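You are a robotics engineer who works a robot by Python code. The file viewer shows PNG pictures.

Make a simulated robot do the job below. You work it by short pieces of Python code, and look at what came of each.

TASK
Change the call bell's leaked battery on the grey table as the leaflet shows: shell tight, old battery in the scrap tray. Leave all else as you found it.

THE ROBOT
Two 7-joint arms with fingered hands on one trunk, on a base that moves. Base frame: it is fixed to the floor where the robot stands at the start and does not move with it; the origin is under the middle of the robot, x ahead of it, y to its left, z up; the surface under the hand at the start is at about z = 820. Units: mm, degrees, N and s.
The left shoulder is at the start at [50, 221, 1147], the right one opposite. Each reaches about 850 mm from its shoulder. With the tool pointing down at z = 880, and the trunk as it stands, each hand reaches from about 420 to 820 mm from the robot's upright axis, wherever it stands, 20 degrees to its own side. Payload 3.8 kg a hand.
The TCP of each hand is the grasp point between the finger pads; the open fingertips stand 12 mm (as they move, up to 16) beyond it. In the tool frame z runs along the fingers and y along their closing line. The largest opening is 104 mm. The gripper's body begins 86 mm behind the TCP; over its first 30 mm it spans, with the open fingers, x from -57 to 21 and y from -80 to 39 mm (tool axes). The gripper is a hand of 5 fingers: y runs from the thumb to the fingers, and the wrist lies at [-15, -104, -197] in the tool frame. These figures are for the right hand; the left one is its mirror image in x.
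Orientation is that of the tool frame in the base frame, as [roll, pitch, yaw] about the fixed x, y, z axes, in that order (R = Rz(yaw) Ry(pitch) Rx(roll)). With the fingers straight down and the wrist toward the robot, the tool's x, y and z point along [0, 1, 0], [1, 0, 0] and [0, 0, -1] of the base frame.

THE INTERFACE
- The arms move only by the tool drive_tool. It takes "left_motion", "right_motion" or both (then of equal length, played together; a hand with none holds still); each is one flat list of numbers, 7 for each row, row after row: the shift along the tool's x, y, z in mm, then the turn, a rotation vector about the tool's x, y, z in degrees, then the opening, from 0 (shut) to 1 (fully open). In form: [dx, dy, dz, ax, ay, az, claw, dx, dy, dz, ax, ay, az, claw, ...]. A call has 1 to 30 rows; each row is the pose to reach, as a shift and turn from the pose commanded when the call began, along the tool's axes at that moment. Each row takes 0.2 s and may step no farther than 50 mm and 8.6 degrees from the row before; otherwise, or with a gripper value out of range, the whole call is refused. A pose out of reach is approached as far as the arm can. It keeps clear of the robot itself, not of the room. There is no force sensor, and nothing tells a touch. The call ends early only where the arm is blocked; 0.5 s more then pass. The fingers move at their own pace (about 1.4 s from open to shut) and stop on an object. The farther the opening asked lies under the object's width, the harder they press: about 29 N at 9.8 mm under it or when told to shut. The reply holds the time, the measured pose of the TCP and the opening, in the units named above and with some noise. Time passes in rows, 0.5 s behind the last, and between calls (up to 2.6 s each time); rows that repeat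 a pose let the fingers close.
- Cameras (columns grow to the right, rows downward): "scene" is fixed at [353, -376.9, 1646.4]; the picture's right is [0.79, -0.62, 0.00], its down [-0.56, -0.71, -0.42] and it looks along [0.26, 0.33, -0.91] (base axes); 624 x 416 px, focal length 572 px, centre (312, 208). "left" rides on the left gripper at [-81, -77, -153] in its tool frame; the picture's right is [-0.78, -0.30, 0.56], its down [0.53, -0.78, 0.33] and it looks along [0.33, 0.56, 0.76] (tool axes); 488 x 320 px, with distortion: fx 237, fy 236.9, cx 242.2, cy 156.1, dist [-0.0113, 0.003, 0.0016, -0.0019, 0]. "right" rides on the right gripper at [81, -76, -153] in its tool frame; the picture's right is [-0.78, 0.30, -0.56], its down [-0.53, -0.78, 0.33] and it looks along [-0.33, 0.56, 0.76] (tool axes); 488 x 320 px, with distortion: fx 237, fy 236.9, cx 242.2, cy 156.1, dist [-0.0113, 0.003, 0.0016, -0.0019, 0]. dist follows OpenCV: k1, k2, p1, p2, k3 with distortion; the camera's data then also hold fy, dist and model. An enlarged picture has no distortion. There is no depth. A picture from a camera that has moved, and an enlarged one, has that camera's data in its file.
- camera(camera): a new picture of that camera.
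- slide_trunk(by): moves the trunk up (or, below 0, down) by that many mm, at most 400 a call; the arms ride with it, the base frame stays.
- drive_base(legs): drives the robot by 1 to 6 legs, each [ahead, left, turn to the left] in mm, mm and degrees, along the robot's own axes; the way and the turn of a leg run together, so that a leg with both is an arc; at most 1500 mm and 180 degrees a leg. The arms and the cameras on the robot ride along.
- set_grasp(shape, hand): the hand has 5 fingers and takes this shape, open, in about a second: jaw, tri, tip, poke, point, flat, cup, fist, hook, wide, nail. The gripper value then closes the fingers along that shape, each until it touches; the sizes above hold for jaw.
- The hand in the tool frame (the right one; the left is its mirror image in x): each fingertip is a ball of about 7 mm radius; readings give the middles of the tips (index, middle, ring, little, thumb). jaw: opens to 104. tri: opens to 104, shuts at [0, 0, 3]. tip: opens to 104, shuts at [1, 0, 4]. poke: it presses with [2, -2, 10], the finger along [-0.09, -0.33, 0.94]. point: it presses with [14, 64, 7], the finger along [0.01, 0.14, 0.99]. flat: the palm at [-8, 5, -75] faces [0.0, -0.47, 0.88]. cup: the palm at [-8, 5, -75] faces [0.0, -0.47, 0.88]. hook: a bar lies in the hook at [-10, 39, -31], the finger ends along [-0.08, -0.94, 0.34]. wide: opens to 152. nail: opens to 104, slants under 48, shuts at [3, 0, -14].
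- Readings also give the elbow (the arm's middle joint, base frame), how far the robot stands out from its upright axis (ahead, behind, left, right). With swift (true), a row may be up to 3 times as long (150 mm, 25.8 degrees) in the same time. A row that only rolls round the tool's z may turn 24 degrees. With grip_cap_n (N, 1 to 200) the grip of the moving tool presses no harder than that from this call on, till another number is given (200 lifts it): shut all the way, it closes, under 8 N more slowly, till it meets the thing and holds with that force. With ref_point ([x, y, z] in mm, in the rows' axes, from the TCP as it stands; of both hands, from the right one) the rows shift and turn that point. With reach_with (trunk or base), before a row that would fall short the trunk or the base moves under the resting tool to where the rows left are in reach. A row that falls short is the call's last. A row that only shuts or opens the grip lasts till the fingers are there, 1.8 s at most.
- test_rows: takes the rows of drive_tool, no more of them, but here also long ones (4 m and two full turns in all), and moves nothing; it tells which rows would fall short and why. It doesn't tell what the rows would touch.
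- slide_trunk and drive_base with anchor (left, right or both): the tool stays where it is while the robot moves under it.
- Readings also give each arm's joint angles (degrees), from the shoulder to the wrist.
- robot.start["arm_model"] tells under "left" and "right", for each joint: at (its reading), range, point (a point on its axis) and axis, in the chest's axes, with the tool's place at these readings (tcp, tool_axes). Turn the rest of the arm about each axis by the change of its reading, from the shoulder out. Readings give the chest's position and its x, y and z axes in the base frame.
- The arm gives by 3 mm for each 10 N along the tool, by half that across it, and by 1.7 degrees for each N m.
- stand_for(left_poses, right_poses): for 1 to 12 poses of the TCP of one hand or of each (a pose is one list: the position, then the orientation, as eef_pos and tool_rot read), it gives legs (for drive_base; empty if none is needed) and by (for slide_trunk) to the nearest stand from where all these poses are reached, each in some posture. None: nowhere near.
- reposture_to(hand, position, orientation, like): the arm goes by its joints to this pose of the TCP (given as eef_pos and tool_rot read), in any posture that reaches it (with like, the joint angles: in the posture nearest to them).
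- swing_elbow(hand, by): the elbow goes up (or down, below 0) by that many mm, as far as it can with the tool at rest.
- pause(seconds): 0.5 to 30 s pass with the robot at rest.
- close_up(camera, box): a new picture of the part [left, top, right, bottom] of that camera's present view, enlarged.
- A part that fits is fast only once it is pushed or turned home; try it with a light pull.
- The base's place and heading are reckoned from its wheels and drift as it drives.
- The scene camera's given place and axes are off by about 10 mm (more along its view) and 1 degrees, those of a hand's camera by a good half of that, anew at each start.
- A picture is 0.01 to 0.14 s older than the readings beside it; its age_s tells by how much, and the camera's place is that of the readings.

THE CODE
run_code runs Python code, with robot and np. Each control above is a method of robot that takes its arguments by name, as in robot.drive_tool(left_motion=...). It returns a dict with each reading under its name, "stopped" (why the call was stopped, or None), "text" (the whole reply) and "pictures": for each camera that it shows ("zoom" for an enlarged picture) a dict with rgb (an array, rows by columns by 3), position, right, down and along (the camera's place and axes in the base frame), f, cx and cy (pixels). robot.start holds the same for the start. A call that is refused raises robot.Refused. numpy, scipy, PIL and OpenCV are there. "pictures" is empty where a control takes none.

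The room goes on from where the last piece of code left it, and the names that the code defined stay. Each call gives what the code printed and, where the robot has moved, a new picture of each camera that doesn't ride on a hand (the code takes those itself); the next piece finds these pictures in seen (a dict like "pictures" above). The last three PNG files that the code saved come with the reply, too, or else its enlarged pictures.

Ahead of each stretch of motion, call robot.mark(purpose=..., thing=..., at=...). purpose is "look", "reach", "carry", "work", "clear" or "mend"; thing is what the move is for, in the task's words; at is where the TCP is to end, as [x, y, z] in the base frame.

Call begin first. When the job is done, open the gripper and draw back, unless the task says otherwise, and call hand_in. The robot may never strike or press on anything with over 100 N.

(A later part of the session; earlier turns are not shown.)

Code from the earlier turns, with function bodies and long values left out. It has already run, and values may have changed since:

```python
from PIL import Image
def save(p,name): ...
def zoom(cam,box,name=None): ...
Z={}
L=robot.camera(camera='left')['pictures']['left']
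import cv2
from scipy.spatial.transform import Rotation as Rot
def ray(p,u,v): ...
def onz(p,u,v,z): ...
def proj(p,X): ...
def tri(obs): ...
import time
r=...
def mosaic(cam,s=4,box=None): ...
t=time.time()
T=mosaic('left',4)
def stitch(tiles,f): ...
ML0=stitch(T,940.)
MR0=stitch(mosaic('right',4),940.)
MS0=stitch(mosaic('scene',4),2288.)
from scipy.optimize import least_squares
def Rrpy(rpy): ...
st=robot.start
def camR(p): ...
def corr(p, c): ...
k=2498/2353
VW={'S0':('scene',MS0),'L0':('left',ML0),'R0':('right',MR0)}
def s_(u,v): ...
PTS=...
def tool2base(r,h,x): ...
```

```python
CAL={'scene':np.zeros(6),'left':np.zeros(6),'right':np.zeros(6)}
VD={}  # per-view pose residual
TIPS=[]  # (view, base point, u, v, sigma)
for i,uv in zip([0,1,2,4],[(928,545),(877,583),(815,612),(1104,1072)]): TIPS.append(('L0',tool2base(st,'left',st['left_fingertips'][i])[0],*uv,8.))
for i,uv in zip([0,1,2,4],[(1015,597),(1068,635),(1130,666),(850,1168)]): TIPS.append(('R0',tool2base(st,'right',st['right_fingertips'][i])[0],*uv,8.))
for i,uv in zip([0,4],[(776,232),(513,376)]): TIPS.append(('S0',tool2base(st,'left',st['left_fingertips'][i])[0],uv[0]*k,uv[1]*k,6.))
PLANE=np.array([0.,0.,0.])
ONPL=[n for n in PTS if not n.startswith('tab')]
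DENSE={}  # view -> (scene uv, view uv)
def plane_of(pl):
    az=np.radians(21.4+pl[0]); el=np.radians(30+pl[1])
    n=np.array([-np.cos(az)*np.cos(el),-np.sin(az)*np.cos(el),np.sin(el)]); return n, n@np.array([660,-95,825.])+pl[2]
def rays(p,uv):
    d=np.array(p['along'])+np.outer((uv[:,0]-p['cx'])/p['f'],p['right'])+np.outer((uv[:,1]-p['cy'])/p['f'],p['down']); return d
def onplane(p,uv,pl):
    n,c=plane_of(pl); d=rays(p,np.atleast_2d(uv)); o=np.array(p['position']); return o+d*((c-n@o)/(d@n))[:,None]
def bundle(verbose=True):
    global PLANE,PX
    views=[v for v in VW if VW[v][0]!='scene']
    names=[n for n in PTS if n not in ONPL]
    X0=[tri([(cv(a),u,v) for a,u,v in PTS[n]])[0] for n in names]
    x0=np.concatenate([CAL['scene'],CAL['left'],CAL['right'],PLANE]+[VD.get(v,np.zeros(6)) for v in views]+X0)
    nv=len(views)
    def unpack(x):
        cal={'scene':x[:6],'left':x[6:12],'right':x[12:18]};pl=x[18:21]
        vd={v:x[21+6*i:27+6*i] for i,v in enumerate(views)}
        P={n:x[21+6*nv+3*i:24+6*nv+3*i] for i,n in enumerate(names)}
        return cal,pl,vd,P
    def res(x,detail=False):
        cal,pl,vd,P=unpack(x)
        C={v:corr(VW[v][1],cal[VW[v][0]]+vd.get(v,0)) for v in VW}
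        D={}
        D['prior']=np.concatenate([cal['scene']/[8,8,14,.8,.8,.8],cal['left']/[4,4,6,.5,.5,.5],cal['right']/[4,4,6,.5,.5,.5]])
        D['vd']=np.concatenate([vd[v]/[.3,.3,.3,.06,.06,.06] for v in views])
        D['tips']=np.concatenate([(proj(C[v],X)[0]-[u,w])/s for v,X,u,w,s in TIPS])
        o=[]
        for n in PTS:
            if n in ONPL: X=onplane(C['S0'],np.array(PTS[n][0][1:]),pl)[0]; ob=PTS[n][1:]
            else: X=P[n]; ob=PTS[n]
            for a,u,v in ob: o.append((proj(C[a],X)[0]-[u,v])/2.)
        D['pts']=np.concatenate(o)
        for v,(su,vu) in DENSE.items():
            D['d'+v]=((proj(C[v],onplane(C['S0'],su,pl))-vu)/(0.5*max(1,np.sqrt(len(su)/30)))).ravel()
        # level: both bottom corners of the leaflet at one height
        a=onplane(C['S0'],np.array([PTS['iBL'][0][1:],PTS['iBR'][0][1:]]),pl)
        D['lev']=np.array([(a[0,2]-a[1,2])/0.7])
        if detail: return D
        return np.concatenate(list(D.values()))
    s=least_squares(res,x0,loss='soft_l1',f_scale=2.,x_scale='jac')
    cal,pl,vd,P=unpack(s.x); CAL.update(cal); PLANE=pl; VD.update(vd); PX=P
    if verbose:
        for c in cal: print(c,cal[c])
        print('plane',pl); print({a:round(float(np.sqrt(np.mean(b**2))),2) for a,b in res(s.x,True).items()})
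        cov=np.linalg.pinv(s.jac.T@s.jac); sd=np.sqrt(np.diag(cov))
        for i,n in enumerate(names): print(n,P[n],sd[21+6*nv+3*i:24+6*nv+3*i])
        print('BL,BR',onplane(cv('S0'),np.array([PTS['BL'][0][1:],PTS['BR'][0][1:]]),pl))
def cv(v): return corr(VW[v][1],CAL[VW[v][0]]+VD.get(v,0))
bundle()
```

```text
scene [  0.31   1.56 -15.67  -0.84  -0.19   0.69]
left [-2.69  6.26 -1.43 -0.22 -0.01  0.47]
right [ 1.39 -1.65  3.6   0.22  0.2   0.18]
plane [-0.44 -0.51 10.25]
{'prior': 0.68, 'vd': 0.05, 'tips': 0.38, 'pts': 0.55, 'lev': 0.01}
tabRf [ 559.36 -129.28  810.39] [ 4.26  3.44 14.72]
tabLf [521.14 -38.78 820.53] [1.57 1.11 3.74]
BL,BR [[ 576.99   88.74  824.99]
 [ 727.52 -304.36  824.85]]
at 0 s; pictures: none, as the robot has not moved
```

```python
def dense(v,step=45,half=22,search=14,show=None):
    Sc=cv('S0'); Hc=cv(v)
    su=np.array([[1100,300],[2100,400],[1900,950],[1050,520.]])
    hu=proj(Hc,onplane(Sc,su,PLANE))
    H=cv2.getPerspectiveTransform((su-.5).astype(np.float32),(hu-.5).astype(np.float32))
    g0=cv2.cvtColor(Sc['rgb'],cv2.COLOR_RGB2GRAY).astype(np.float32)
    g1=cv2.cvtColor(Hc['rgb'],cv2.COLOR_RGB2GRAY).astype(np.float32)
    w=cv2.warpPerspective(g1,H,g0.shape[::-1],flags=cv2.INTER_LINEAR|cv2.WARP_INVERSE_MAP)
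    m=np.ones_like(g1); m[:14]=0;m[-14:]=0;m[:,:14]=0;m[:,-14:]=0
    m=cv2.warpPerspective(m,H,g0.shape[::-1],flags=cv2.INTER_NEAREST|cv2.WARP_INVERSE_MAP)
    poly=np.zeros(g0.shape,np.uint8); cv2.fillPoly(poly,[(np.array([[1060,10],[1500,10],[2150,310],[1785,920],[950,490]])*k).astype(np.int32)],255)
    g0b=cv2.GaussianBlur(g0,(0,0),1.2); wb=cv2.GaussianBlur(w,(0,0),1.0)
    cs=cv2.goodFeaturesToTrack(g0b,400,0.02,18,mask=poly,blockSize=15)[:,0].astype(int)
    A=[];B=[]
    for x,y in cs:
        r=half+search
        if y<r or m[y-r:y+r+1,x-r:x+r+1].min()<1: continue
        t=g0b[y-half:y+half+1,x-half:x+half+1]
        c=cv2.matchTemplate(wb[y-r:y+r+1,x-r:x+r+1],t,cv2.TM_CCOEFF_NORMED)
        _,mx,_,(i,j)=cv2.minMaxLoc(c)
        if mx<0.88 or min(i,j)==0 or max(i,j)==2*search: continue
        dx=(c[j,i-1]-c[j,i+1])/(2*(c[j,i-1]-2*c[j,i]+c[j,i+1])); dy=(c[j-1,i]-c[j+1,i])/(2*(c[j-1,i]-2*c[j,i]+c[j+1,i]))
        A.append([x,y]);B.append([x+i-search+dx,y+j-search+dy])
    if len(A)<8: print(v,'few',len(A)); return
    A=np.array(A,float);B=np.array(B,float)
    H2,inl=cv2.findHomography(A,B,cv2.RANSAC,1.2); inl=inl[:,0]>0
    Bv=cv2.perspectiveTransform(B[inl][None],H)[0]+.5
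    DENSE[v]=(A[inl]+.5,Bv); print(v,len(A),inl.sum(),'shift',(B-A)[inl].mean(0))
dense('L0');dense('R0');bundle()

def Rpsi(psi): return Rrpy([180,0,90+psi])
CMD={h:[np.array(st[h+'_eef_pos'],float),Rpsi(0)] for h in ['left','right']}
GRIP={'left':1.,'right':1.}
def rows_of(h,poses):
    p0,R0=CMD[h]; out=[]
    for p,Rm,g in poses:
        out+=list(R0.T@(np.array(p)-p0))+list(Rot.from_matrix(R0.T@Rm).as_rotvec(degrees=True))+[float(g)]
    return [float(x) for x in out]
B0=np.array([540,-83,855.])
def test(h,lst):
    r=robot.test_rows(**{h+'_motion':rows_of(h,[(p,Rpsi(a),1) for p,a in lst])}); print(r['text'])
test('right',[(B0+[0,0,60],-20)]+[(B0,a) for a in range(-20,181,20)])
test('right',[(B0+[0,0,60],-20)]+[(B0,a) for a in range(-20,-121,-10)])
```

```text
L0 25 25 shift [-0.07 -0.89]
R0 71 71 shift [0.18 0.07]
scene [  2.34  -0.09 -16.81  -0.95  -0.3    0.68]
left [-2.47  5.91 -1.9  -0.29 -0.05  0.6 ]
right [ 1.12 -1.05  4.04  0.34  0.26  0.18]
plane [-0.4  -0.06 10.36]
{'prior': 0.74, 'vd': 0.06, 'tips': 0.38, 'pts': 0.65, 'dL0': 0.49, 'dR0': 0.25, 'lev': 0.13}
tabRf [ 559.09 -130.08  812.15] [ 3.61  3.07 12.75]
tabLf [520.85 -38.9  820.05] [1.44 0.86 3.31]
BL,BR [[ 576.83   88.54  825.15]
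 [ 727.78 -304.78  825.1 ]]
every row is in reach
right fingertips at the last pose, as now bent (base frame): [[482.0, -88.0, 852.0], [481.0, -71.0, 851.0], [481.0, -54.0, 855.0], [483.0, -39.0, 874.0], [599.0, -82.0, 853.0]]
every row is in reach
right fingertips at the last pose, as now bent (base frame): [[517.0, -135.0, 852.0], [501.0, -128.0, 851.0], [487.0, -119.0, 855.0], [475.0, -110.0, 874.0], [570.0, -31.0, 853.0]]
at 0 s; pictures: scene
```

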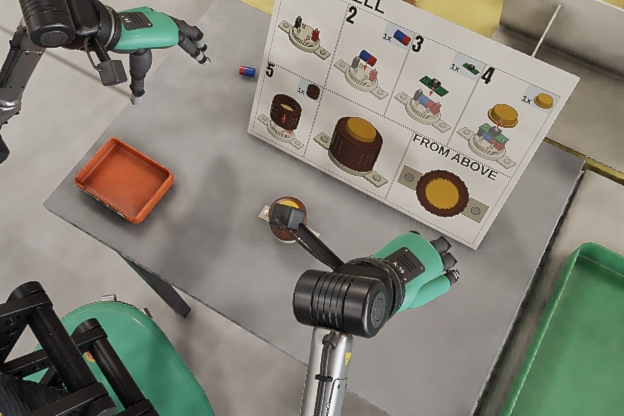

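```python
AM=st['arm_model']
def fk(h,q,r=None):
    r=r or st
    m=AM[h]; Rm=np.eye(3); t=np.zeros(3); pts=[]
    for i in range(7):
        a=np.array(m['axis'][i]);p=np.array(m['point'][i])
        pts.append(Rm@p+t)
        Ri=Rot.from_rotvec(np.radians(q[i]-m['at'][i])*a/np.linalg.norm(a)).as_matrix()
        t=t+Rm@(p-Ri@p); Rm=Rm@Ri
    C=np.array(r['chest axes']).T; c=np.array(r['chest position'])
    return c+C@(Rm@np.array(m['tcp'])+t), C@Rm@np.array(m['tool_axes']).T, [c+C@p for p in pts]
print(fk('right',AM['right']['at'])[:2])
def ik(h,p,Rm,q0,w=0.02):
    rg=np.array(AM[h]['range'])
    def f(q):
        a,b,_=fk(h,q)
        return np.concatenate([a-p,3*Rot.from_matrix(b@Rm.T).as_rotvec(degrees=True),w*(q-q0),0.6*((q-rg.mean(1))/(rg[:,1]-rg[:,0])*2)**3])
    s=least_squares(f,np.clip(q0,rg[:,0]+.1,rg[:,1]-.1),bounds=(rg[:,0],rg[:,1])); return s.x,np.linalg.norm(s.fun[:6])
q=np.array(AM['right']['at'])
for a in list(range(0,-91,-15))+list(range(-75,181,15)):
    q,e=ik('right',B0,Rpsi(a),q); P=fk('right',q)[2]
    print(a,q.round(),round(e,1),'elbow',P[3].round(),'wrist',P[5].round())
```

```text
(array([ 547.36, -280.89,  984.77]), array([[ 0.,  1.,  0.],
       [ 1., -0., -0.],
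       [ 0., -0., -1.]]))
0 [ 67.  38. -70. 108.  33. -80.  65.] 0.0 elbow [ 266. -380. 1028.] wrist [ 436.  -98. 1052.]
-15 [ 67.  34. -71. 105.  29. -90.  78.] 0.0 elbow [ 278. -358. 1023.] wrist [ 435.  -70. 1052.]
-30 [  68.   28.  -71.  101.   27. -100.   91.] 0.0 elbow [ 289. -334. 1020.] wrist [ 442.  -44. 1052.]
-45 [  69.   23.  -72.   95.   28. -109.  102.] 0.0 elbow [ 300. -308. 1020.] wrist [ 456.  -20. 1052.]
-60 [  73.   19.  -75.   88.   33. -115.  116.] 0.0 elbow [ 313. -286. 1032.] wrist [ 475.   -0. 1052.]
-75 [  83.   15.  -86.   80.   50. -115.  134.] 0.0 elbow [ 331. -269. 1073.] wrist [ 499.   14. 1052.]
-90 [  88.   11.  -92.   71.   63. -115.  147.] 0.0 elbow [ 338. -246. 1096.] wrist [ 525.   21. 1052.]
-75 [  91.   15.  -97.   80.   61. -109.  139.] 0.0 elbow [ 338. -268. 1110.] wrist [ 499.   14. 1052.]
-60 [  94.   19. -101.   88.   58. -102.  129.] 0.0 elbow [ 335. -290. 1122.] wrist [ 475.   -0. 1052.]
-45 [  96.   24. -103.   95.   54.  -94.  120.] 0.0 elbow [ 329. -313. 1131.] wrist [ 456.  -20. 1052.]
-30 [  97.   29. -105.  101.   50.  -86.  109.] 0.0 elbow [ 319. -338. 1136.] wrist [ 442.  -44. 1052.]
-15 [  98.   34. -105.  105.   47.  -76.   96.] 0.0 elbow [ 308. -362. 1138.] wrist [ 435.  -70. 1052.]
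0 [  98.   39. -105.  108.   47.  -66.   82.] 0.0 elbow [ 295. -383. 1138.] wrist [ 436.  -98. 1052.]
15 [  97.   43. -105.  108.   50.  -55.   65.] 0.0 elbow [ 283. -400. 1137.] wrist [ 443. -125. 1052.]
30 [  97.   46. -104.  105.   60.  -46.   43.] 0.0 elbow [ 275. -410. 1135.] wrist [ 457. -148. 1052.]
45 [  95.   47. -101.  101.   75.  -41.   16.] 0.0 elbow [ 271. -413. 1128.] wrist [ 477. -167. 1052.]
60 [ 90.  46. -95.  95.  92. -44. -14.] 0.0 elbow [ 272. -410. 1113.] wrist [ 501. -181. 1052.]
75 [ 86.  43. -88.  88. 103. -52. -39.] 0.0 elbow [ 279. -399. 1098.] wrist [ 527. -188. 1052.]
90 [ 83.  39. -84.  80. 110. -62. -58.] 0.0 elbow [ 290. -380. 1088.] wrist [ 555. -187. 1052.]
105 [ 83.  33. -82.  71. 114. -73. -75.] 0.0 elbow [ 304. -354. 1083.] wrist [ 582. -180. 1052.]
120 [ 84.  26. -81.  61. 115. -84. -90.] 0.0 elbow [ 318. -324. 1083.] wrist [ 605. -166. 1052.]
135 [  85.   19.  -82.   50.  114.  -94. -104.] 0.0 elbow [ 330. -289. 1087.] wrist [ 624. -146. 1052.]
150 [  87.   12.  -85.   40.  112. -103. -120.] 0.0 elbow [ 338. -251. 1093.] wrist [ 638. -122. 1052.]
165 [  88.    4.  -88.   30.  109. -110. -136.] 0.0 elbow [ 340. -212. 1099.] wrist [ 645.  -96. 1052.]
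180 [  89.   -3.  -92.   22.  105. -115. -153.] 0.1 elbow [ 337. -176. 1103.] wrist [ 644.  -68. 1052.]
at 0 s; pictures: none, as the robot has not moved
```

```python
from scipy.interpolate import PchipInterpolator
from scipy.spatial.transform import Slerp
LAST=dict(st); LOG=[]
def path(h,wps,vmax=35.,wmax=8.,ease=True,nmin=2):
    # wps: list of (pos,R or psi,grip); smooth path from the commanded pose
    P=[CMD[h][0]]+[np.array(w[0],float) for w in wps]
    Rs=[CMD[h][1]]+[Rpsi(w[1]) if np.isscalar(w[1]) else w[1] for w in wps]
    G=[GRIP[h]]+[w[2] for w in wps]
    seg=[max(np.linalg.norm(P[i+1]-P[i])/vmax,np.degrees(Rot.from_matrix(Rs[i].T@Rs[i+1]).magnitude())/wmax,1e-3) for i in range(len(wps))]
    s=np.concatenate([[0],np.cumsum(seg)])
    fp=PchipInterpolator(s,np.array(P)); fr=Slerp(s,Rot.from_matrix(np.array(Rs)))
    n=max(nmin,int(np.ceil(s[-1]))+(1 if ease else 0))
    while True:
        w=np.ones(n)
        if ease and n>=3: w[0]=w[-1]=0.5
        u=np.clip(np.cumsum(w)/w.sum()*s[-1],0,s[-1])
        pp=fp(u)
        if np.linalg.norm(np.diff(np.vstack([P[0],pp]),axis=0),axis=1).max()<=min(49,vmax*1.35): break
        n+=1
    return [(pp[i],fr(u[i]).as_matrix(),float(np.interp(u[i],s,G))) for i in range(n)]
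def psi_of(Rm): return np.degrees(np.arctan2(Rm[1,1],Rm[0,1]))
def report(r,hs):
    for h in hs:
        Rm=Rrpy(r[h+'_tool_rot']); e=Rot.from_matrix(Rm@CMD[h][1].T).as_rotvec(degrees=True)
        print(h,'t',r['t'],'pos',np.array(r[h+'_eef_pos']),'err',np.array(r[h+'_eef_pos'])-CMD[h][0],'psi',round(psi_of(Rm),1),'rerr',e,'w',r[h+'_grip_width'],'stopped',r['stopped'])
def run(left=None,right=None,**kw):
    global LAST
    d={h:p for h,p in [('left',left),('right',right)] if p}
    n=max(len(p) for p in d.values())
    for h in d: d[h]=list(d[h])+[d[h][-1]]*(n-len(d[h]))
    for i in range(0,n,30):
        r=robot.drive_tool(**{h+'_motion':rows_of(h,d[h][i:i+30]) for h in d},**kw)
        for h in d:
            p,Rm,g=d[h][i:i+30][-1]; CMD[h]=[np.array(p,float),Rm]; GRIP[h]=g
        LAST=r; LOG.append({a:b for a,b in r.items() if a!='pictures'})
        if r['stopped']: print(r['text']); break
    report(r,d); return r
def go(h,wps,vmax=35.,wmax=8.,nmin=2,**kw): return run(**{h:path(h,wps,vmax,wmax,nmin=nmin)},**kw)
def grip(h,g,**kw): return run(**{h:[(CMD[h][0],CMD[h][1],g)]},**kw)
RD={'S0':st,'L0':st,'R0':st}
def addview(name,cam,box=None):
    m=stitch(mosaic(cam,4,box),940. if cam!='scene' else 2288.); VW[name]=(cam,m); RD[name]=LAST; return m
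robot.mark(purpose='reach',thing='shell of the call bell',at=[540,-83,855])
r=robot.set_grasp(shape='tri',hand='right'); LAST=r; print(r['right_fingertips'],r['right_eef_pos'])
r=go('right',[([535,-165,960],-12,1.)])
print(r['text'])
m=addview('R1','right'); save(m,'a.png')
```

```text
[[8.7, 57.5, 3.4], [-9.6, 59.3, 4.5], [-25.1, -7.9, -50.2], [-37.6, -8.0, -56.1], [-0.7, -59.1, 2.6]] [546.6, -282.6, 984.2]
right t 2.4 pos [ 535.9 -163.9  959.3] err [ 0.9  1.1 -0.7] psi -12.2 rerr [ 0.12  0.08 -0.2 ] w 102.1 stopped None
t: 2.4
left_eef_pos: [507.2, 164.3, 956.3]
left_tool_rot: [179.9, 0.0, 89.9]
left_grip_width: 103.5
left_shape: jaw
left_fingertips: [[-5.7, 57.9, 3.6], [10.9, 59.3, 4.4], [28.5, 59.9, 0.5], [42.4, 57.3, -19.1], [-0.8, -59.2, 1.4]]
left_joint angles: [36.8, 16.4, -15.4, 121.9, 14.1, -108.6, 22.7]
left_elbow: [208.6, 295.5, 912.9]
right_eef_pos: [535.9, -163.9, 959.3]
right_tool_rot: [-179.9, -0.1, 77.8]
right_grip_width: 102.1
right_shape: tri
right_fingertips: [[8.7, 57.5, 3.4], [-9.6, 59.3, 4.5], [-24.8, -6.8, -55.2], [-36.0, -7.0, -62.0], [0.0, -60.4, 1.8]]
right_joint angles: [74.3, 48.1, -61.4, 114.7, 44.5, -92.8, 67.7]
right_elbow: [253.6, -421.7, 1071.6]
right joints allow a turn about the tool's z of: [120.0, -210.0]
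trunk travel left (down, up): [-225.0, 231.0]
robot x, y, heading: [0.9, -1.3, 0.3]
stands out: [610.0, 316.0, 359.0, 496.0]
chest position: [11.4, 0.9, 1152.8]
chest axes: [[0.99, -0.0001, -0.1411], [0.0001, 1.0, 0.0], [0.1411, 0.0, 0.99]]
at 2 s; pictures: scene, a.png
```

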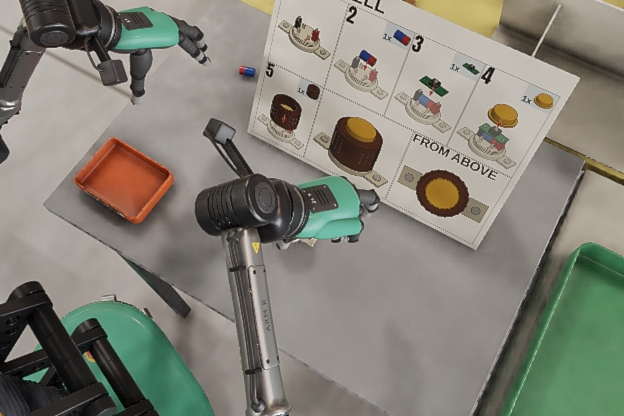

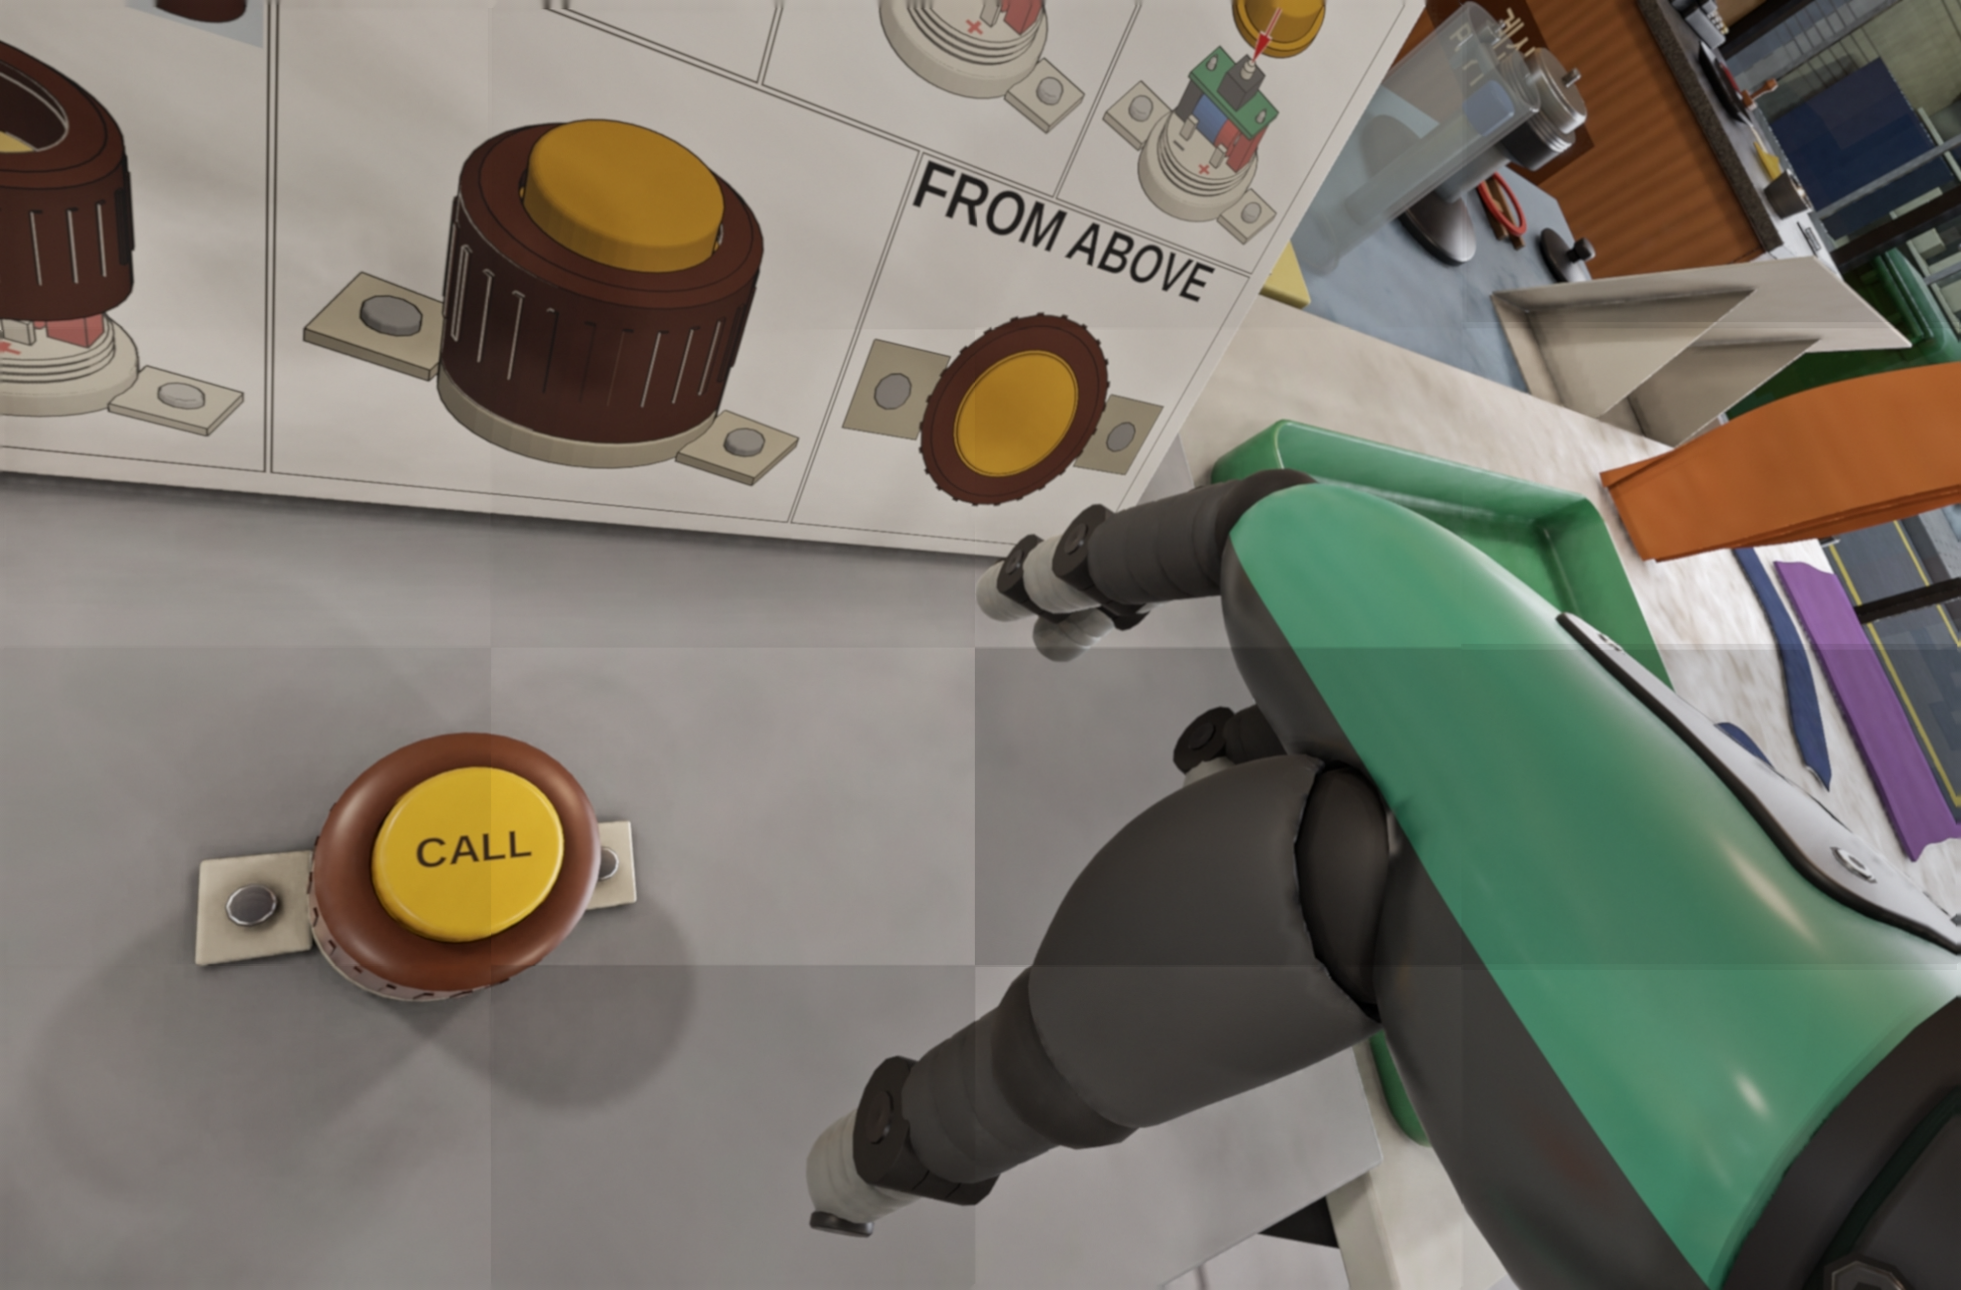

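```python
PTS['tabRf'].append(('R1',632,821)); PTS['tabLf'].append(('R1',200,860))
PTS['tabRn']=[('R0',199,737),('R1',636,901)]; PTS['tabLn']=[s_(975,816),('R1',196,963)]
dense('R1',search=20); bundle()
def draw(p,curves,box=None,s=1,name='a.png',pts=()):
    img=np.array(p['rgb']).copy()
    if box is None: box=[0,0,img.shape[1],img.shape[0]]
    img=cv2.resize(img[box[1]:box[3],box[0]:box[2]],None,fx=s,fy=s,interpolation=cv2.INTER_CUBIC)
    cols=[(0,255,0),(0,255,255),(255,0,255),(0,80,255),(255,255,255),(255,0,0)]
    for i,c in enumerate(curves):
        uv=(proj(p,c)-box[:2])*s-.5
        cv2.polylines(img,[(uv*16).astype(np.int32)],False,cols[i%6],1,cv2.LINE_AA,4)
    for X in pts:
        uv=(proj(p,X)[0]-box[:2])*s-.5; cv2.drawMarker(img,tuple(int(round(a)) for a in uv),(0,255,0),cv2.MARKER_CROSS,12,1)
    if name: Image.fromarray(img).save(name)
    return img
def circ(c,r,z=None):
    a=np.linspace(0,2*np.pi,73); return np.stack([c[0]+r*np.cos(a),c[1]+r*np.sin(a),np.full(73,c[2] if z is None else z)],1)
BC=np.mean([PX[n] for n in ['tabRf','tabLf','tabRn','tabLn']],0); print(BC)
for z in [855,860,865,870,875]: print(z,onz(cv('R1'),469,852,z),onz(cv('R1'),375,860,z),onz(cv('R1'),562,845,z))
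```

```text
R1 97 91 shift [0.69 2.59]
scene [  2.34  -1.65 -15.17  -1.04  -0.36   0.64]
left [-2.64  5.59 -2.61 -0.36  0.05  0.57]
right [ 1.06 -2.1   3.09  0.26  0.24  0.1 ]
plane [-0.34  0.06 12.21]
{'prior': 0.72, 'vd': 0.27, 'tips': 0.45, 'pts': 0.61, 'dL0': 0.49, 'dR0': 0.26, 'dR1': 0.25, 'lev': 0.11}
tabRf [ 555.54 -132.18  824.05] [1.12 0.8  2.36]
tabLf [519.97 -38.74 822.4 ] [0.98 0.74 2.02]
tabRn [ 533.75 -140.18  823.05] [1.07 0.81 2.42]
tabLn [498.47 -47.09 821.96] [1.02 0.89 3.38]
BL,BR [[ 575.57   87.98  826.86]
 [ 726.36 -303.67  826.79]]
[526.93 -89.55 822.87]
855 [530.23 -90.62 855.  ] [523.7  -72.55 855.  ] [ 537.17 -110.51  855.  ]
860 [529.29 -90.22 860.  ] [522.89 -72.5  860.  ] [ 536.1  -109.72  860.  ]
865 [528.36 -89.82 865.  ] [522.09 -72.45 865.  ] [ 535.03 -108.93  865.  ]
870 [527.43 -89.42 870.  ] [521.28 -72.4  870.  ] [ 533.96 -108.14  870.  ]
875 [526.49 -89.02 875.  ] [520.47 -72.35 875.  ] [ 532.89 -107.35  875.  ]
at 2 s; pictures: none, as the robot has not moved
```

```python
robot.mark(purpose='reach',thing='shell of the call bell',at=[527,-89.5,850])
r=go('right',[([527,-89.5,900],-40,0.85)])
print(r['right_joint angles'],r['right_fingertips'],r.get("right joints allow a turn about the tool's z of"))
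m=addview('R2','right'); save(m,'a.png')
```

```text
right t 3.9 pos [528.7 -88.4 899.8] err [ 1.7  1.1 -0.2] psi -40.2 rerr [-0.14 -0.01 -0.2 ] w 91.6 stopped None
[72.6, 26.5, -69.8, 102.6, 31.6, -111.8, 98.6] [[8.3, 48.3, 6.8], [-9.1, 51.1, 4.9], [-24.8, -6.8, -55.2], [-37.5, -7.8, -60.5], [-0.5, -51.7, 3.7]] [80.0, -250.0]
at 4 s; pictures: scene, a.png
```

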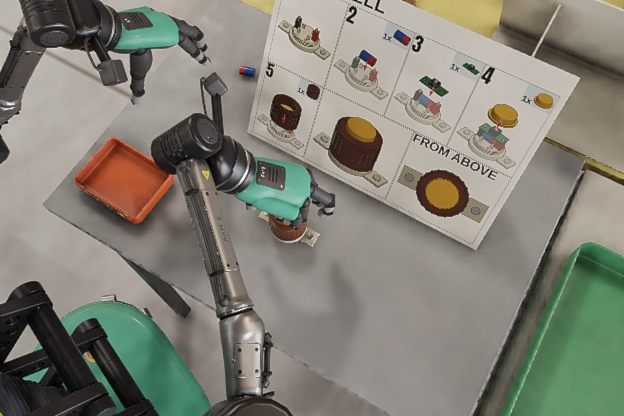

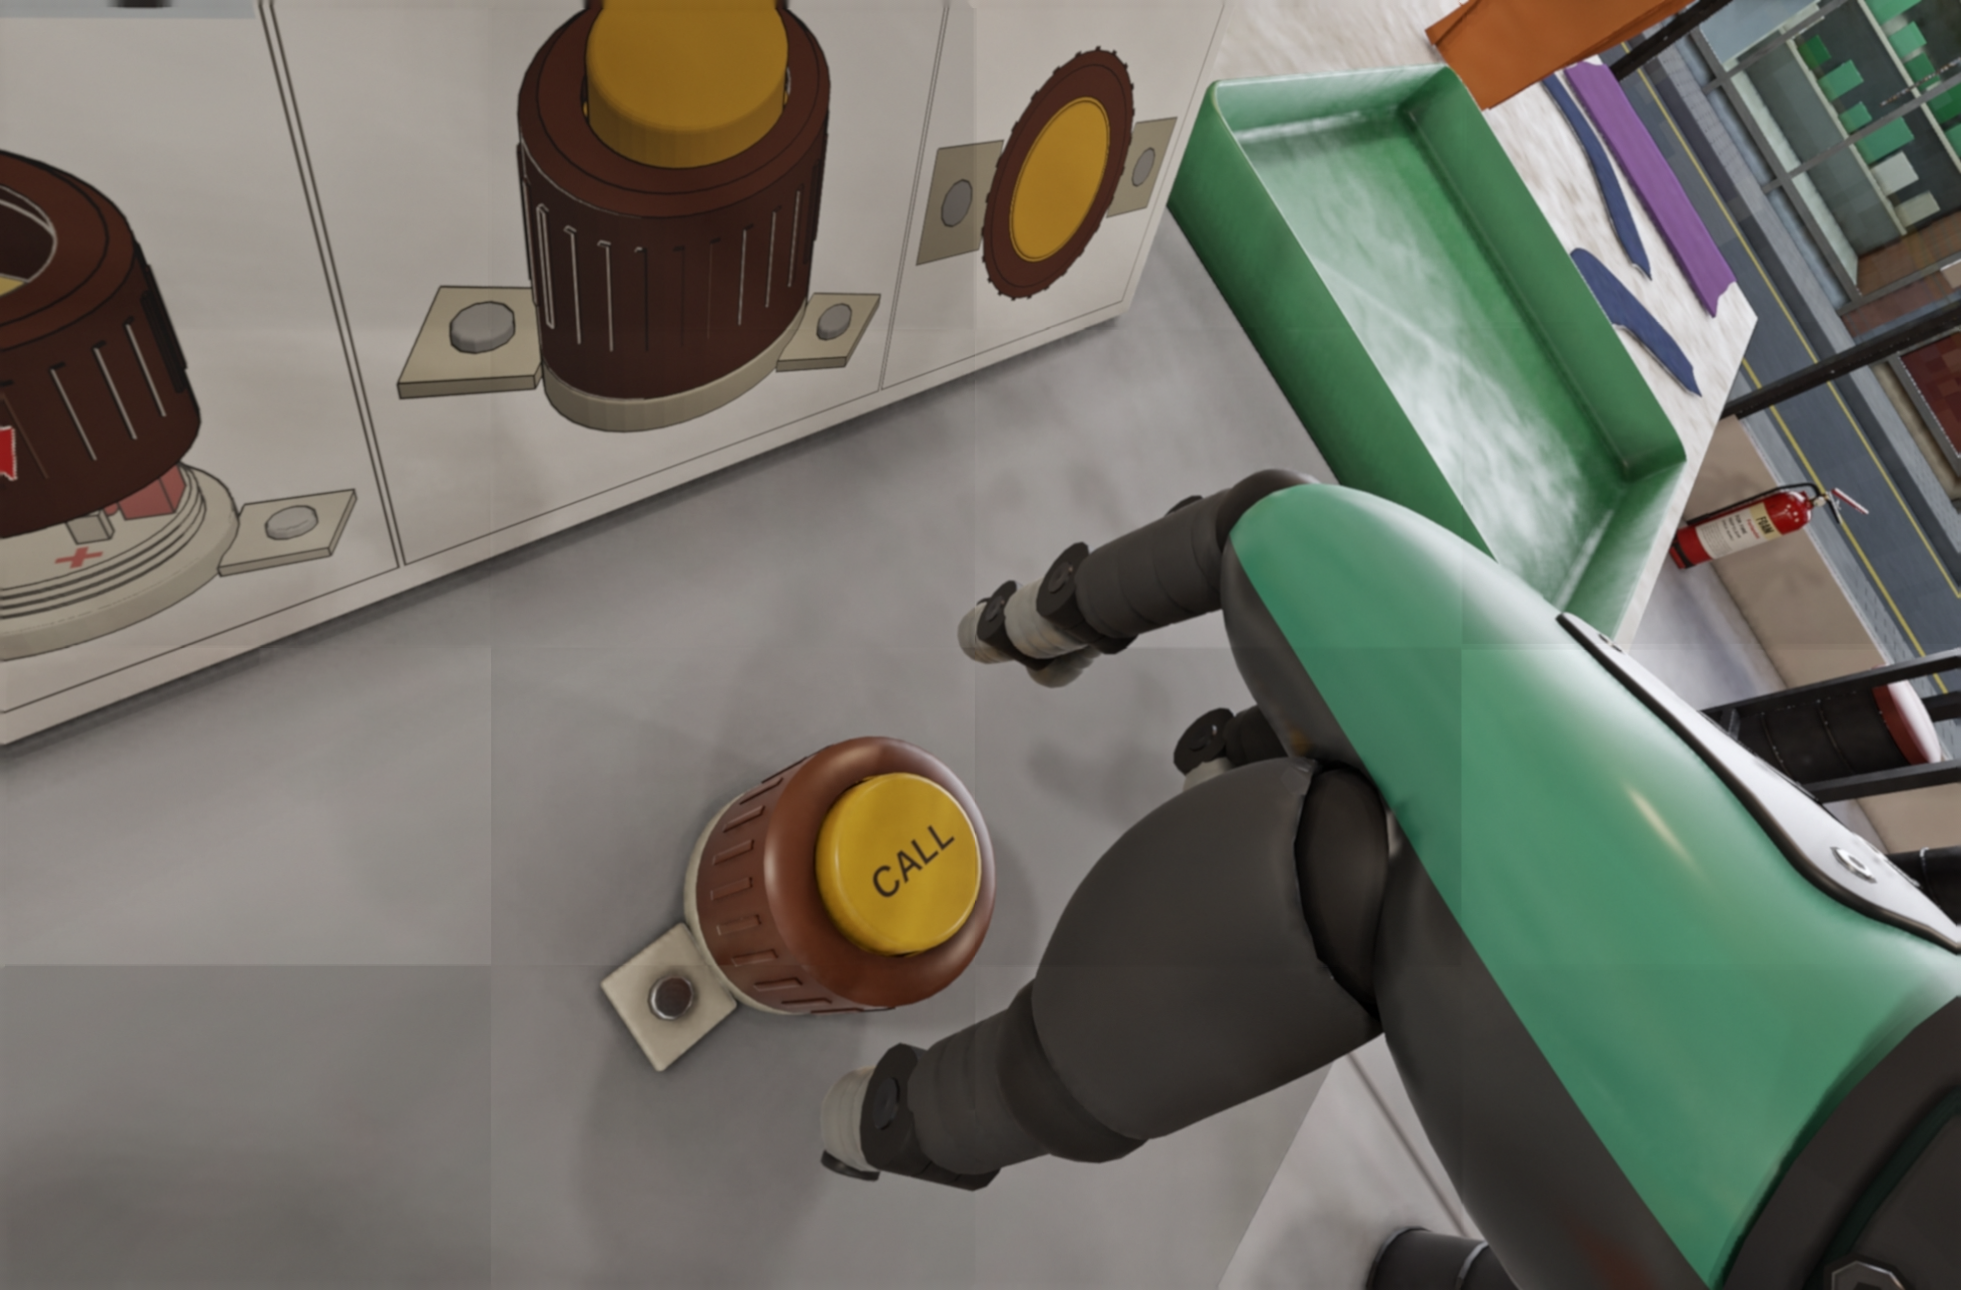

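```python
PTS['tabLf'].append(('R2',601,987)); PTS['tabLn'].append(('R2',660,1071))
dense('R2',search=20)
Z['b2']=zoom('scene',[240,185,344,254],'b.png'); VW['Sb2']=('scene',Z['b2'])
PTS['C']=[('R1',430,851),('R2',886,881)]
PTS['Lb']=[('R1',531,855),('R2',954,836)]
bundle()
BC=np.mean([PX[n] for n in ['tabRf','tabLf','tabRn','tabLn']],0); print(BC)
cs=[circ(BC,29,827),circ(BC,29,860),circ(BC,18,PX['C'][2])]
a=draw(cv('R2'),cs,[560,680,1060,1100],1.5,None); b=draw(cv('R1'),cs,[170,650,670,1070],1.5,None)
Image.fromarray(np.hstack([a,b])).save('a.png')
draw(cv('Sb2'),cs,None,1.5,'c.png');
```

```text
R2 40 40 shift [0.55 0.08]
scene [  3.21  -2.27 -13.48  -1.03  -0.44   0.56]
left [-2.65  5.28 -2.94 -0.45 -0.02  0.52]
right [ 0.65 -2.75  3.27  0.28  0.2   0.06]
plane [-0.21  0.06 12.52]
{'prior': 0.71, 'vd': 0.61, 'tips': 0.63, 'pts': 0.6, 'dL0': 0.49, 'dR0': 0.26, 'dR1': 0.25, 'dR2': 0.69, 'lev': 0.27}
tabRf [ 555.69 -131.39  824.87] [0.83 0.71 2.02]
tabLf [519.75 -38.2  823.51] [0.7  0.69 1.5 ]
tabRn [ 533.97 -139.4   823.87] [0.8  0.72 2.11]
tabLn [498.43 -46.76 823.83] [0.71 0.72 1.68]
C [524.02 -80.71 880.84] [0.66 0.74 1.6 ]
Lb [ 528.65 -100.4   879.91] [0.68 0.82 1.66]
BL,BR [[ 575.2    88.24  827.83]
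 [ 726.37 -302.16  827.5 ]]
[526.96 -88.94 824.02]
at 4 s; pictures: b.png, a.png, c.png
```

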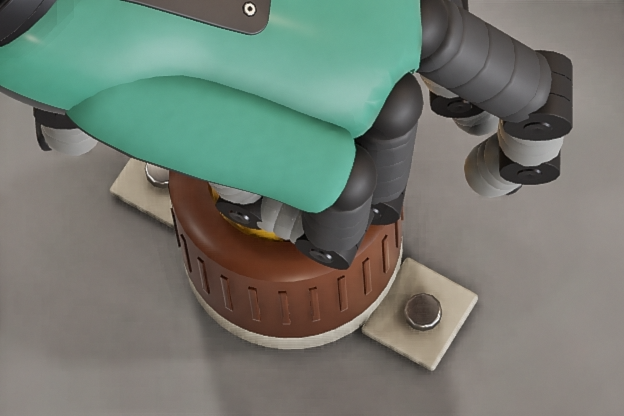

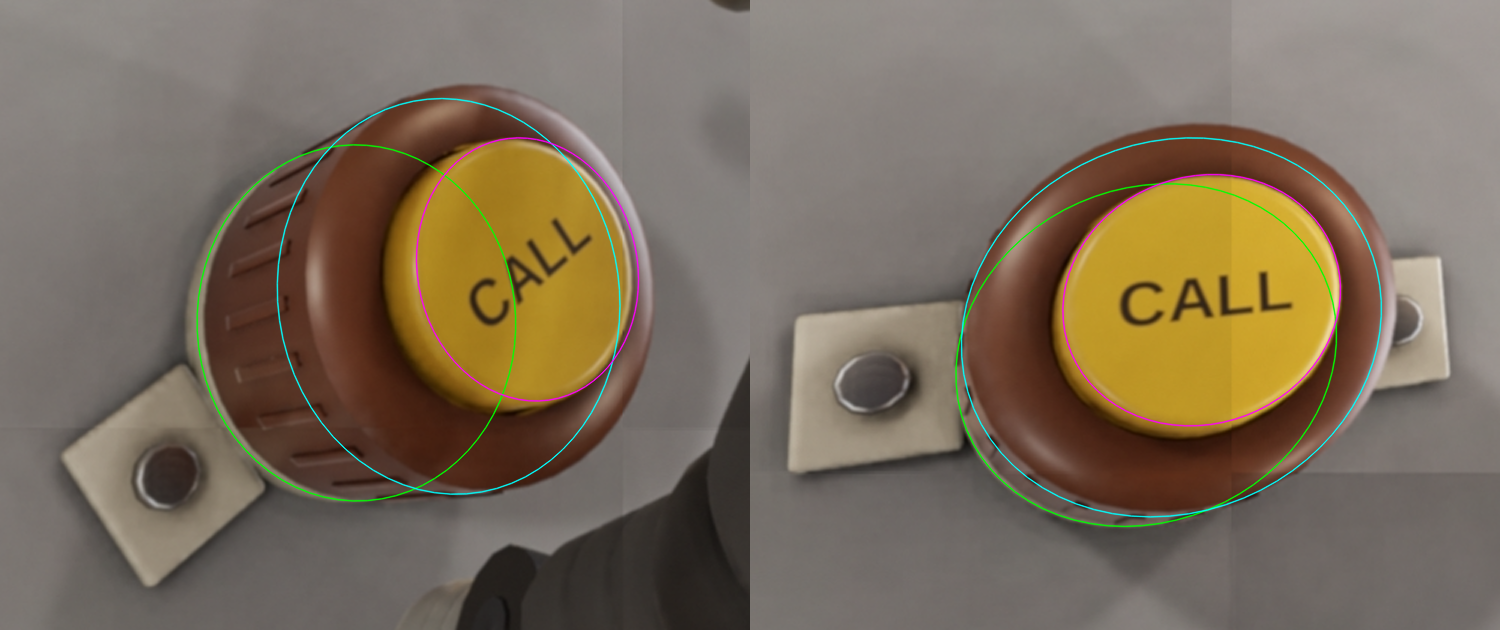

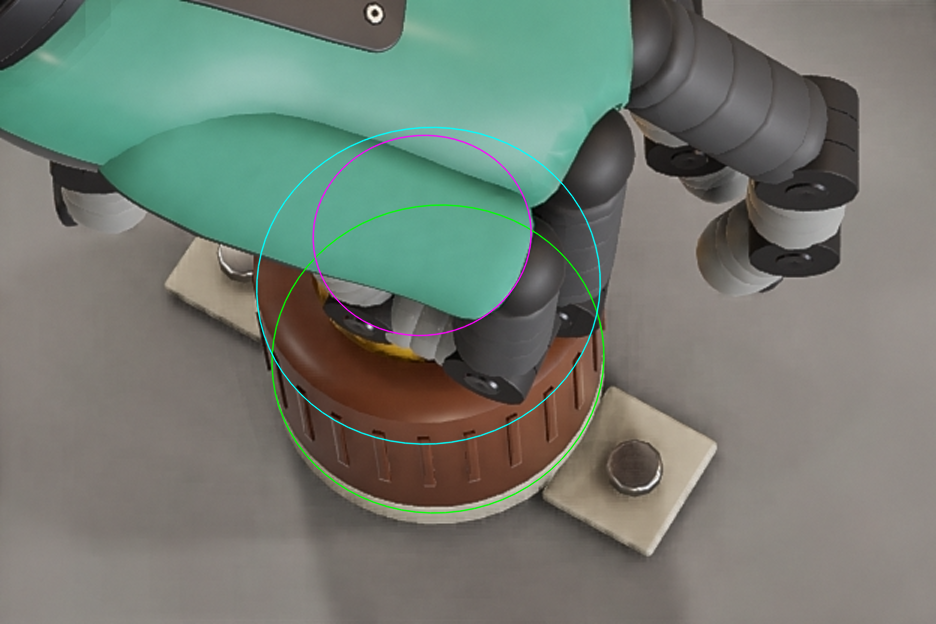

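```python
CMD['right'][0]=CMD['right'][0]+[1.3,1.1,-0.3]; CMD['right'][1]=Rot.from_euler('z',-0.2,degrees=True).as_matrix()@CMD['right'][1]
BC=np.array([527,-89.0])
def at(z,d=(0,0)): return np.array([BC[0]+d[0],BC[1]+d[1],z])
robot.mark(purpose='reach',thing='shell of the call bell',at=[527,-89,856])
ps=path('right',[(at(856),-40,0.75)],vmax=18)
r=run(right=ps+[(at(856),Rpsi(-40),0.35)])
print(r['right_fingertips'])
a=zoom('right',[130,140,330,271],'a.png'); b=zoom('scene',[240,185,344,254],'b.png')
```

```text
right t 6.3 pos [525.9 -88.9 855.8] err [-1.1  0.1 -0.2] psi -39.8 rerr [-0.14 -0.01  0.2 ] w 45.5 stopped None
[[9.2, 33.1, 4.2], [-8.6, 33.1, 4.1], [-25.7, -7.3, -60.9], [-35.9, -7.7, -65.6], [-1.3, -31.1, 3.3]]
at 6 s; pictures: scene, a.png, b.png
```

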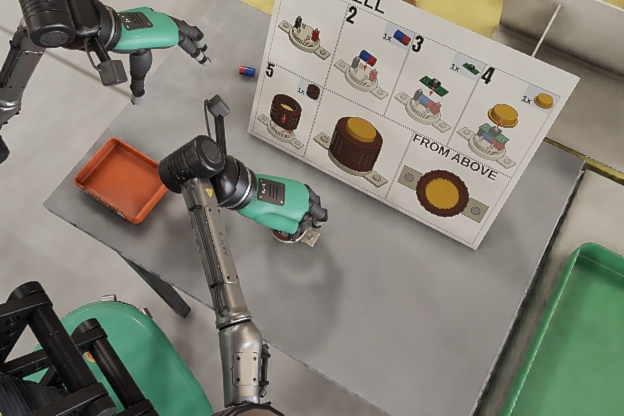

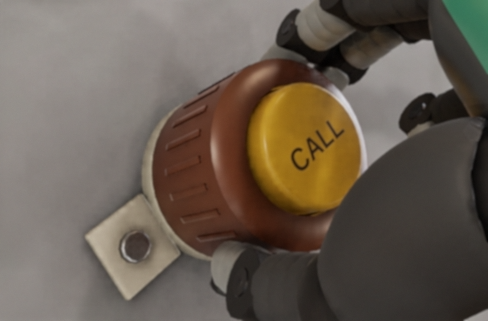

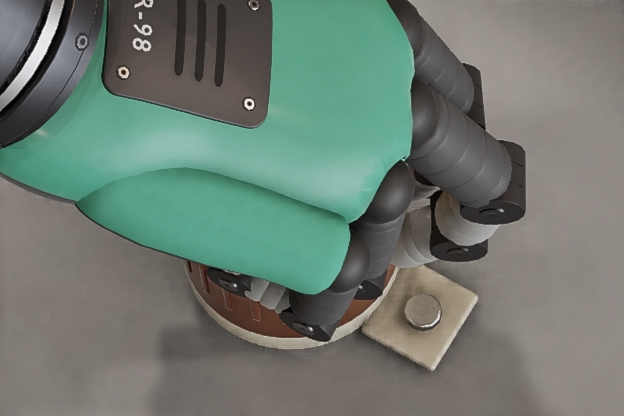

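```python
def turn(h,a0,a1,z0,z1,g0,g1=None,step=15.,slow=(4,8,12),end=(10,5),c=None):
    g1=g0 if g1 is None else g1
    tot=abs(a1-a0); rest=tot-sum(slow)-sum(end); n=max(1,int(np.ceil(rest/step)))
    u=np.cumsum(list(slow)+[rest/n]*n+list(end))/tot
    return [(at(z0+(z1-z0)*x) if c is None else np.array([c[0],c[1],z0+(z1-z0)*x]),Rpsi(a0+(a1-a0)*x),g0+(g1-g0)*x) for x in u]
G0=a
robot.mark(purpose='work',thing='shell of the call bell',at=[527,-89,857])
r=run(right=turn('right',-40,133,856,857,0.2))
print(r['right_fingertips'],r['right_joint angles'])
a=zoom('right',[130,140,330,271],'a.png'); b=zoom('scene',[240,185,344,254],'b.png')
```

```text
right t 9.7 pos [529.7 -88.2 857.1] err [2.7 0.8 0.1] psi 133.2 rerr [ 0.28 -0.15  0.2 ] w 42.9 stopped None
[[8.9, 32.1, 4.7], [-9.7, 30.9, 3.7], [-24.9, -4.2, -65.7], [-36.8, -4.4, -70.9], [-1.6, -32.8, 3.2]] [80.0, 23.1, -72.8, 58.6, 107.4, -95.5, -98.6]
at 10 s; pictures: scene, a.png, b.png
```

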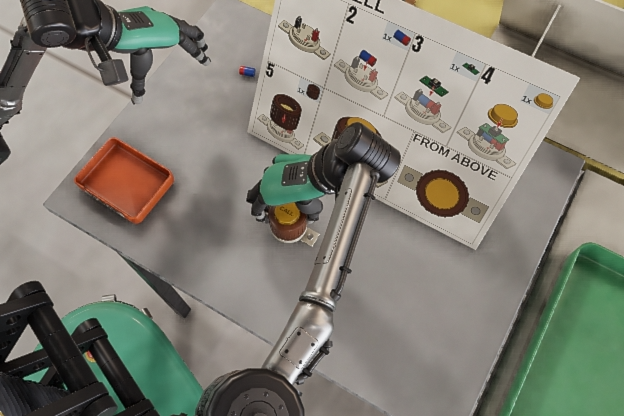

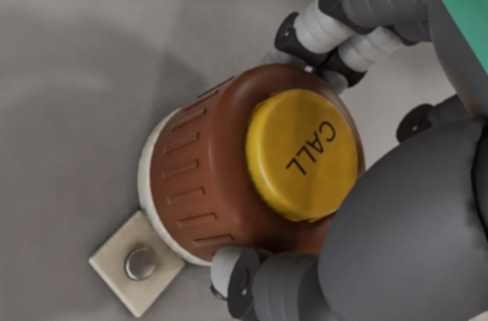

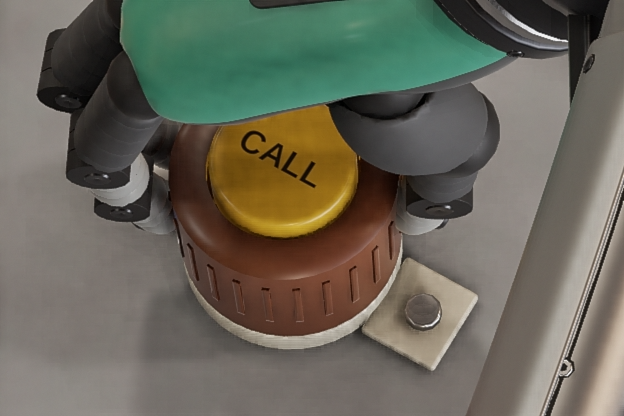

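```python
G1=a; Z['b3']=b; VW['Sb3']=('scene',b)
Z['g1']=zoom('right',[140,190,222,244]); 
VW['R3']=('right',G1); RD['R3']=LAST
PTS['tabRn'].append(('R3',88.5,258.5)); PTS['tabRf'].append(('R3',137,318.5))
PTS['tabRn'].append(('Sb2',432,371)); PTS['tabRf'].append(('Sb2',478,298))
bundle()
BCm=np.mean([PX[n] for n in ['tabRf','tabLf','tabRn','tabLn']],0); print(BCm)
def prof(p,x0,x1,y0,y1): return np.array(p['rgb'])[y0:y1,x0:x1].astype(float).mean(1)
print(prof(Z['b2'],286,294,328,352)[:,2].round()); print(prof(b,286,294,328,352)[:,2].round())
print(proj(cv('Sb2'),[[BCm[0]-29*.56,BCm[1]-29*.83,z] for z in (820,826,830)]))
draw(cv('R3'),[circ(BCm,29,z) for z in (821,827,831)],None,2,'a.png');
```

```text
scene [  1.83  -2.13 -11.74  -0.95  -0.35   0.58]
left [-2.83  5.48 -1.97 -0.33 -0.11  0.51]
right [-0.39 -3.24  3.48  0.34  0.23  0.16]
plane [-0.28 -0.05 11.74]
{'prior': 0.7, 'vd': 0.5, 'tips': 0.87, 'pts': 0.61, 'dL0': 0.49, 'dR0': 0.26, 'dR1': 0.25, 'dR2': 0.69, 'lev': 0.04}
tabRf [ 556.53 -130.5   824.27] [0.5  0.47 1.87]
tabLf [520.72 -37.33 823.4 ] [0.45 0.46 1.53]
tabRn [ 534.66 -138.46  823.46] [0.43 0.44 1.86]
tabLn [499.41 -45.86 823.69] [0.44 0.48 1.71]
C [524.83 -79.8  880.64] [0.42 0.54 1.63]
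Lb [529.44 -99.48 879.71] [0.45 0.64 1.69]
BL,BR [[ 576.2    88.88  827.85]
 [ 726.78 -301.12  827.73]]
[527.83 -88.04 823.71]
[ 39.  40.  39.  39.  38.  36.  37.  38.  30.  61. 172. 170. 154. 159. 149. 150. 142. 142. 146. 140. 153.  89.  78.  78.]
[ 40.  40.  39.  39.  39.  38.  33.  44. 121. 158. 162. 164. 149. 156. 148. 149. 141. 139. 145. 139. 153.  89.  79.  80.]
[[300.05 351.3 ]
 [299.01 343.26]
 [298.31 337.84]]
at 10 s; pictures: a.png
```

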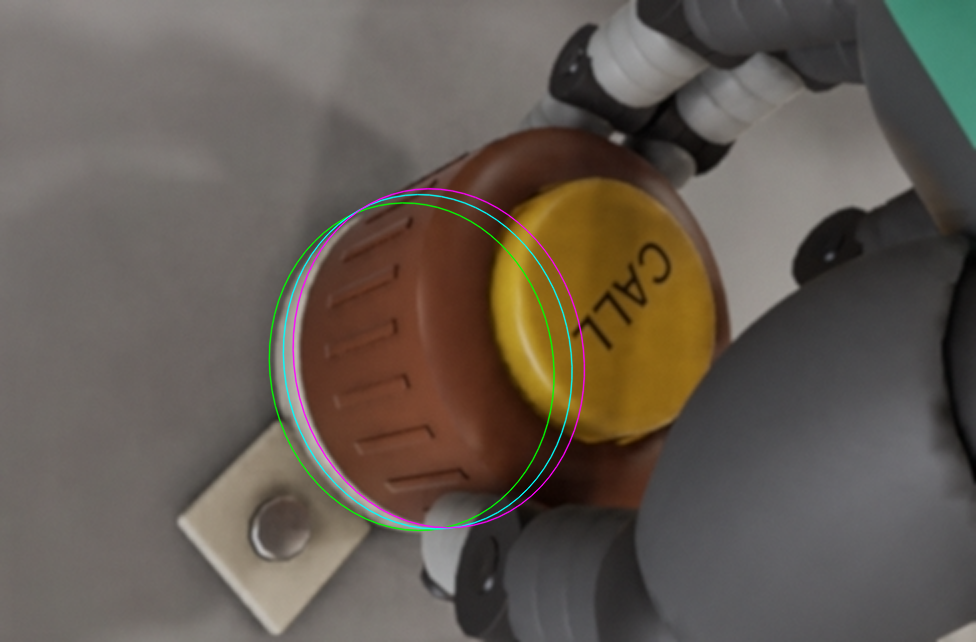

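```python
BC=np.array([527.5,-88.4])
robot.mark(purpose='work',thing='shell of the call bell',at=[527.5,-88.4,861])
def hold(h,g): return [(CMD[h][0],CMD[h][1],g)]
r=run(right=hold('right',0.72)+turn('right',133,-45,857,857,0.72,step=22,slow=(8,16),end=(14,6)))
print(r['right_fingertips'])
r=run(right=hold('right',0.25)+turn('right',-45,140,857,861,0.25,step=18,slow=(5,11),end=(11,5)))
print(r['right_fingertips'],r['right_joint angles'])
a=zoom('right',[130,140,330,271],'a.png'); b=zoom('scene',[240,185,344,254],'b.png')
print(prof(b,286,294,322,352)[:,2].round())
```

```text
right t 13.6 pos [526.8 -87.8 856.7] err [-0.7  0.6 -0.3] psi -44.9 rerr [0.21 0.07 0.1 ] w 77.0 stopped None
[[8.9, 43.9, 3.7], [-8.9, 44.9, 4.4], [-25.5, -7.1, -55.1], [-35.9, -8.1, -62.0], [-0.2, -46.5, 3.1]]
right t 17.6 pos [528.3 -88.6 858.9] err [ 0.8 -0.2 -2.1] psi 140.5 rerr [ 0.15 -0.13  0.5 ] w 42.7 stopped None
[[8.9, 31.2, 3.6], [-8.5, 31.7, 4.1], [-25.4, -3.7, -66.0], [-37.6, -4.9, -71.2], [-0.3, -34.1, 3.3]] [81.9, 20.2, -75.3, 54.3, 108.0, -99.2, -105.7]
[ 41.  41.  40.  40.  40.  39.  39.  39.  39.  40.  36.  38.  82. 116. 134. 145. 160. 166. 152. 157. 150. 151. 144. 144. 148. 144. 157.  90.  78.
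  79.]
at 18 s; pictures: scene, a.png, b.png
```

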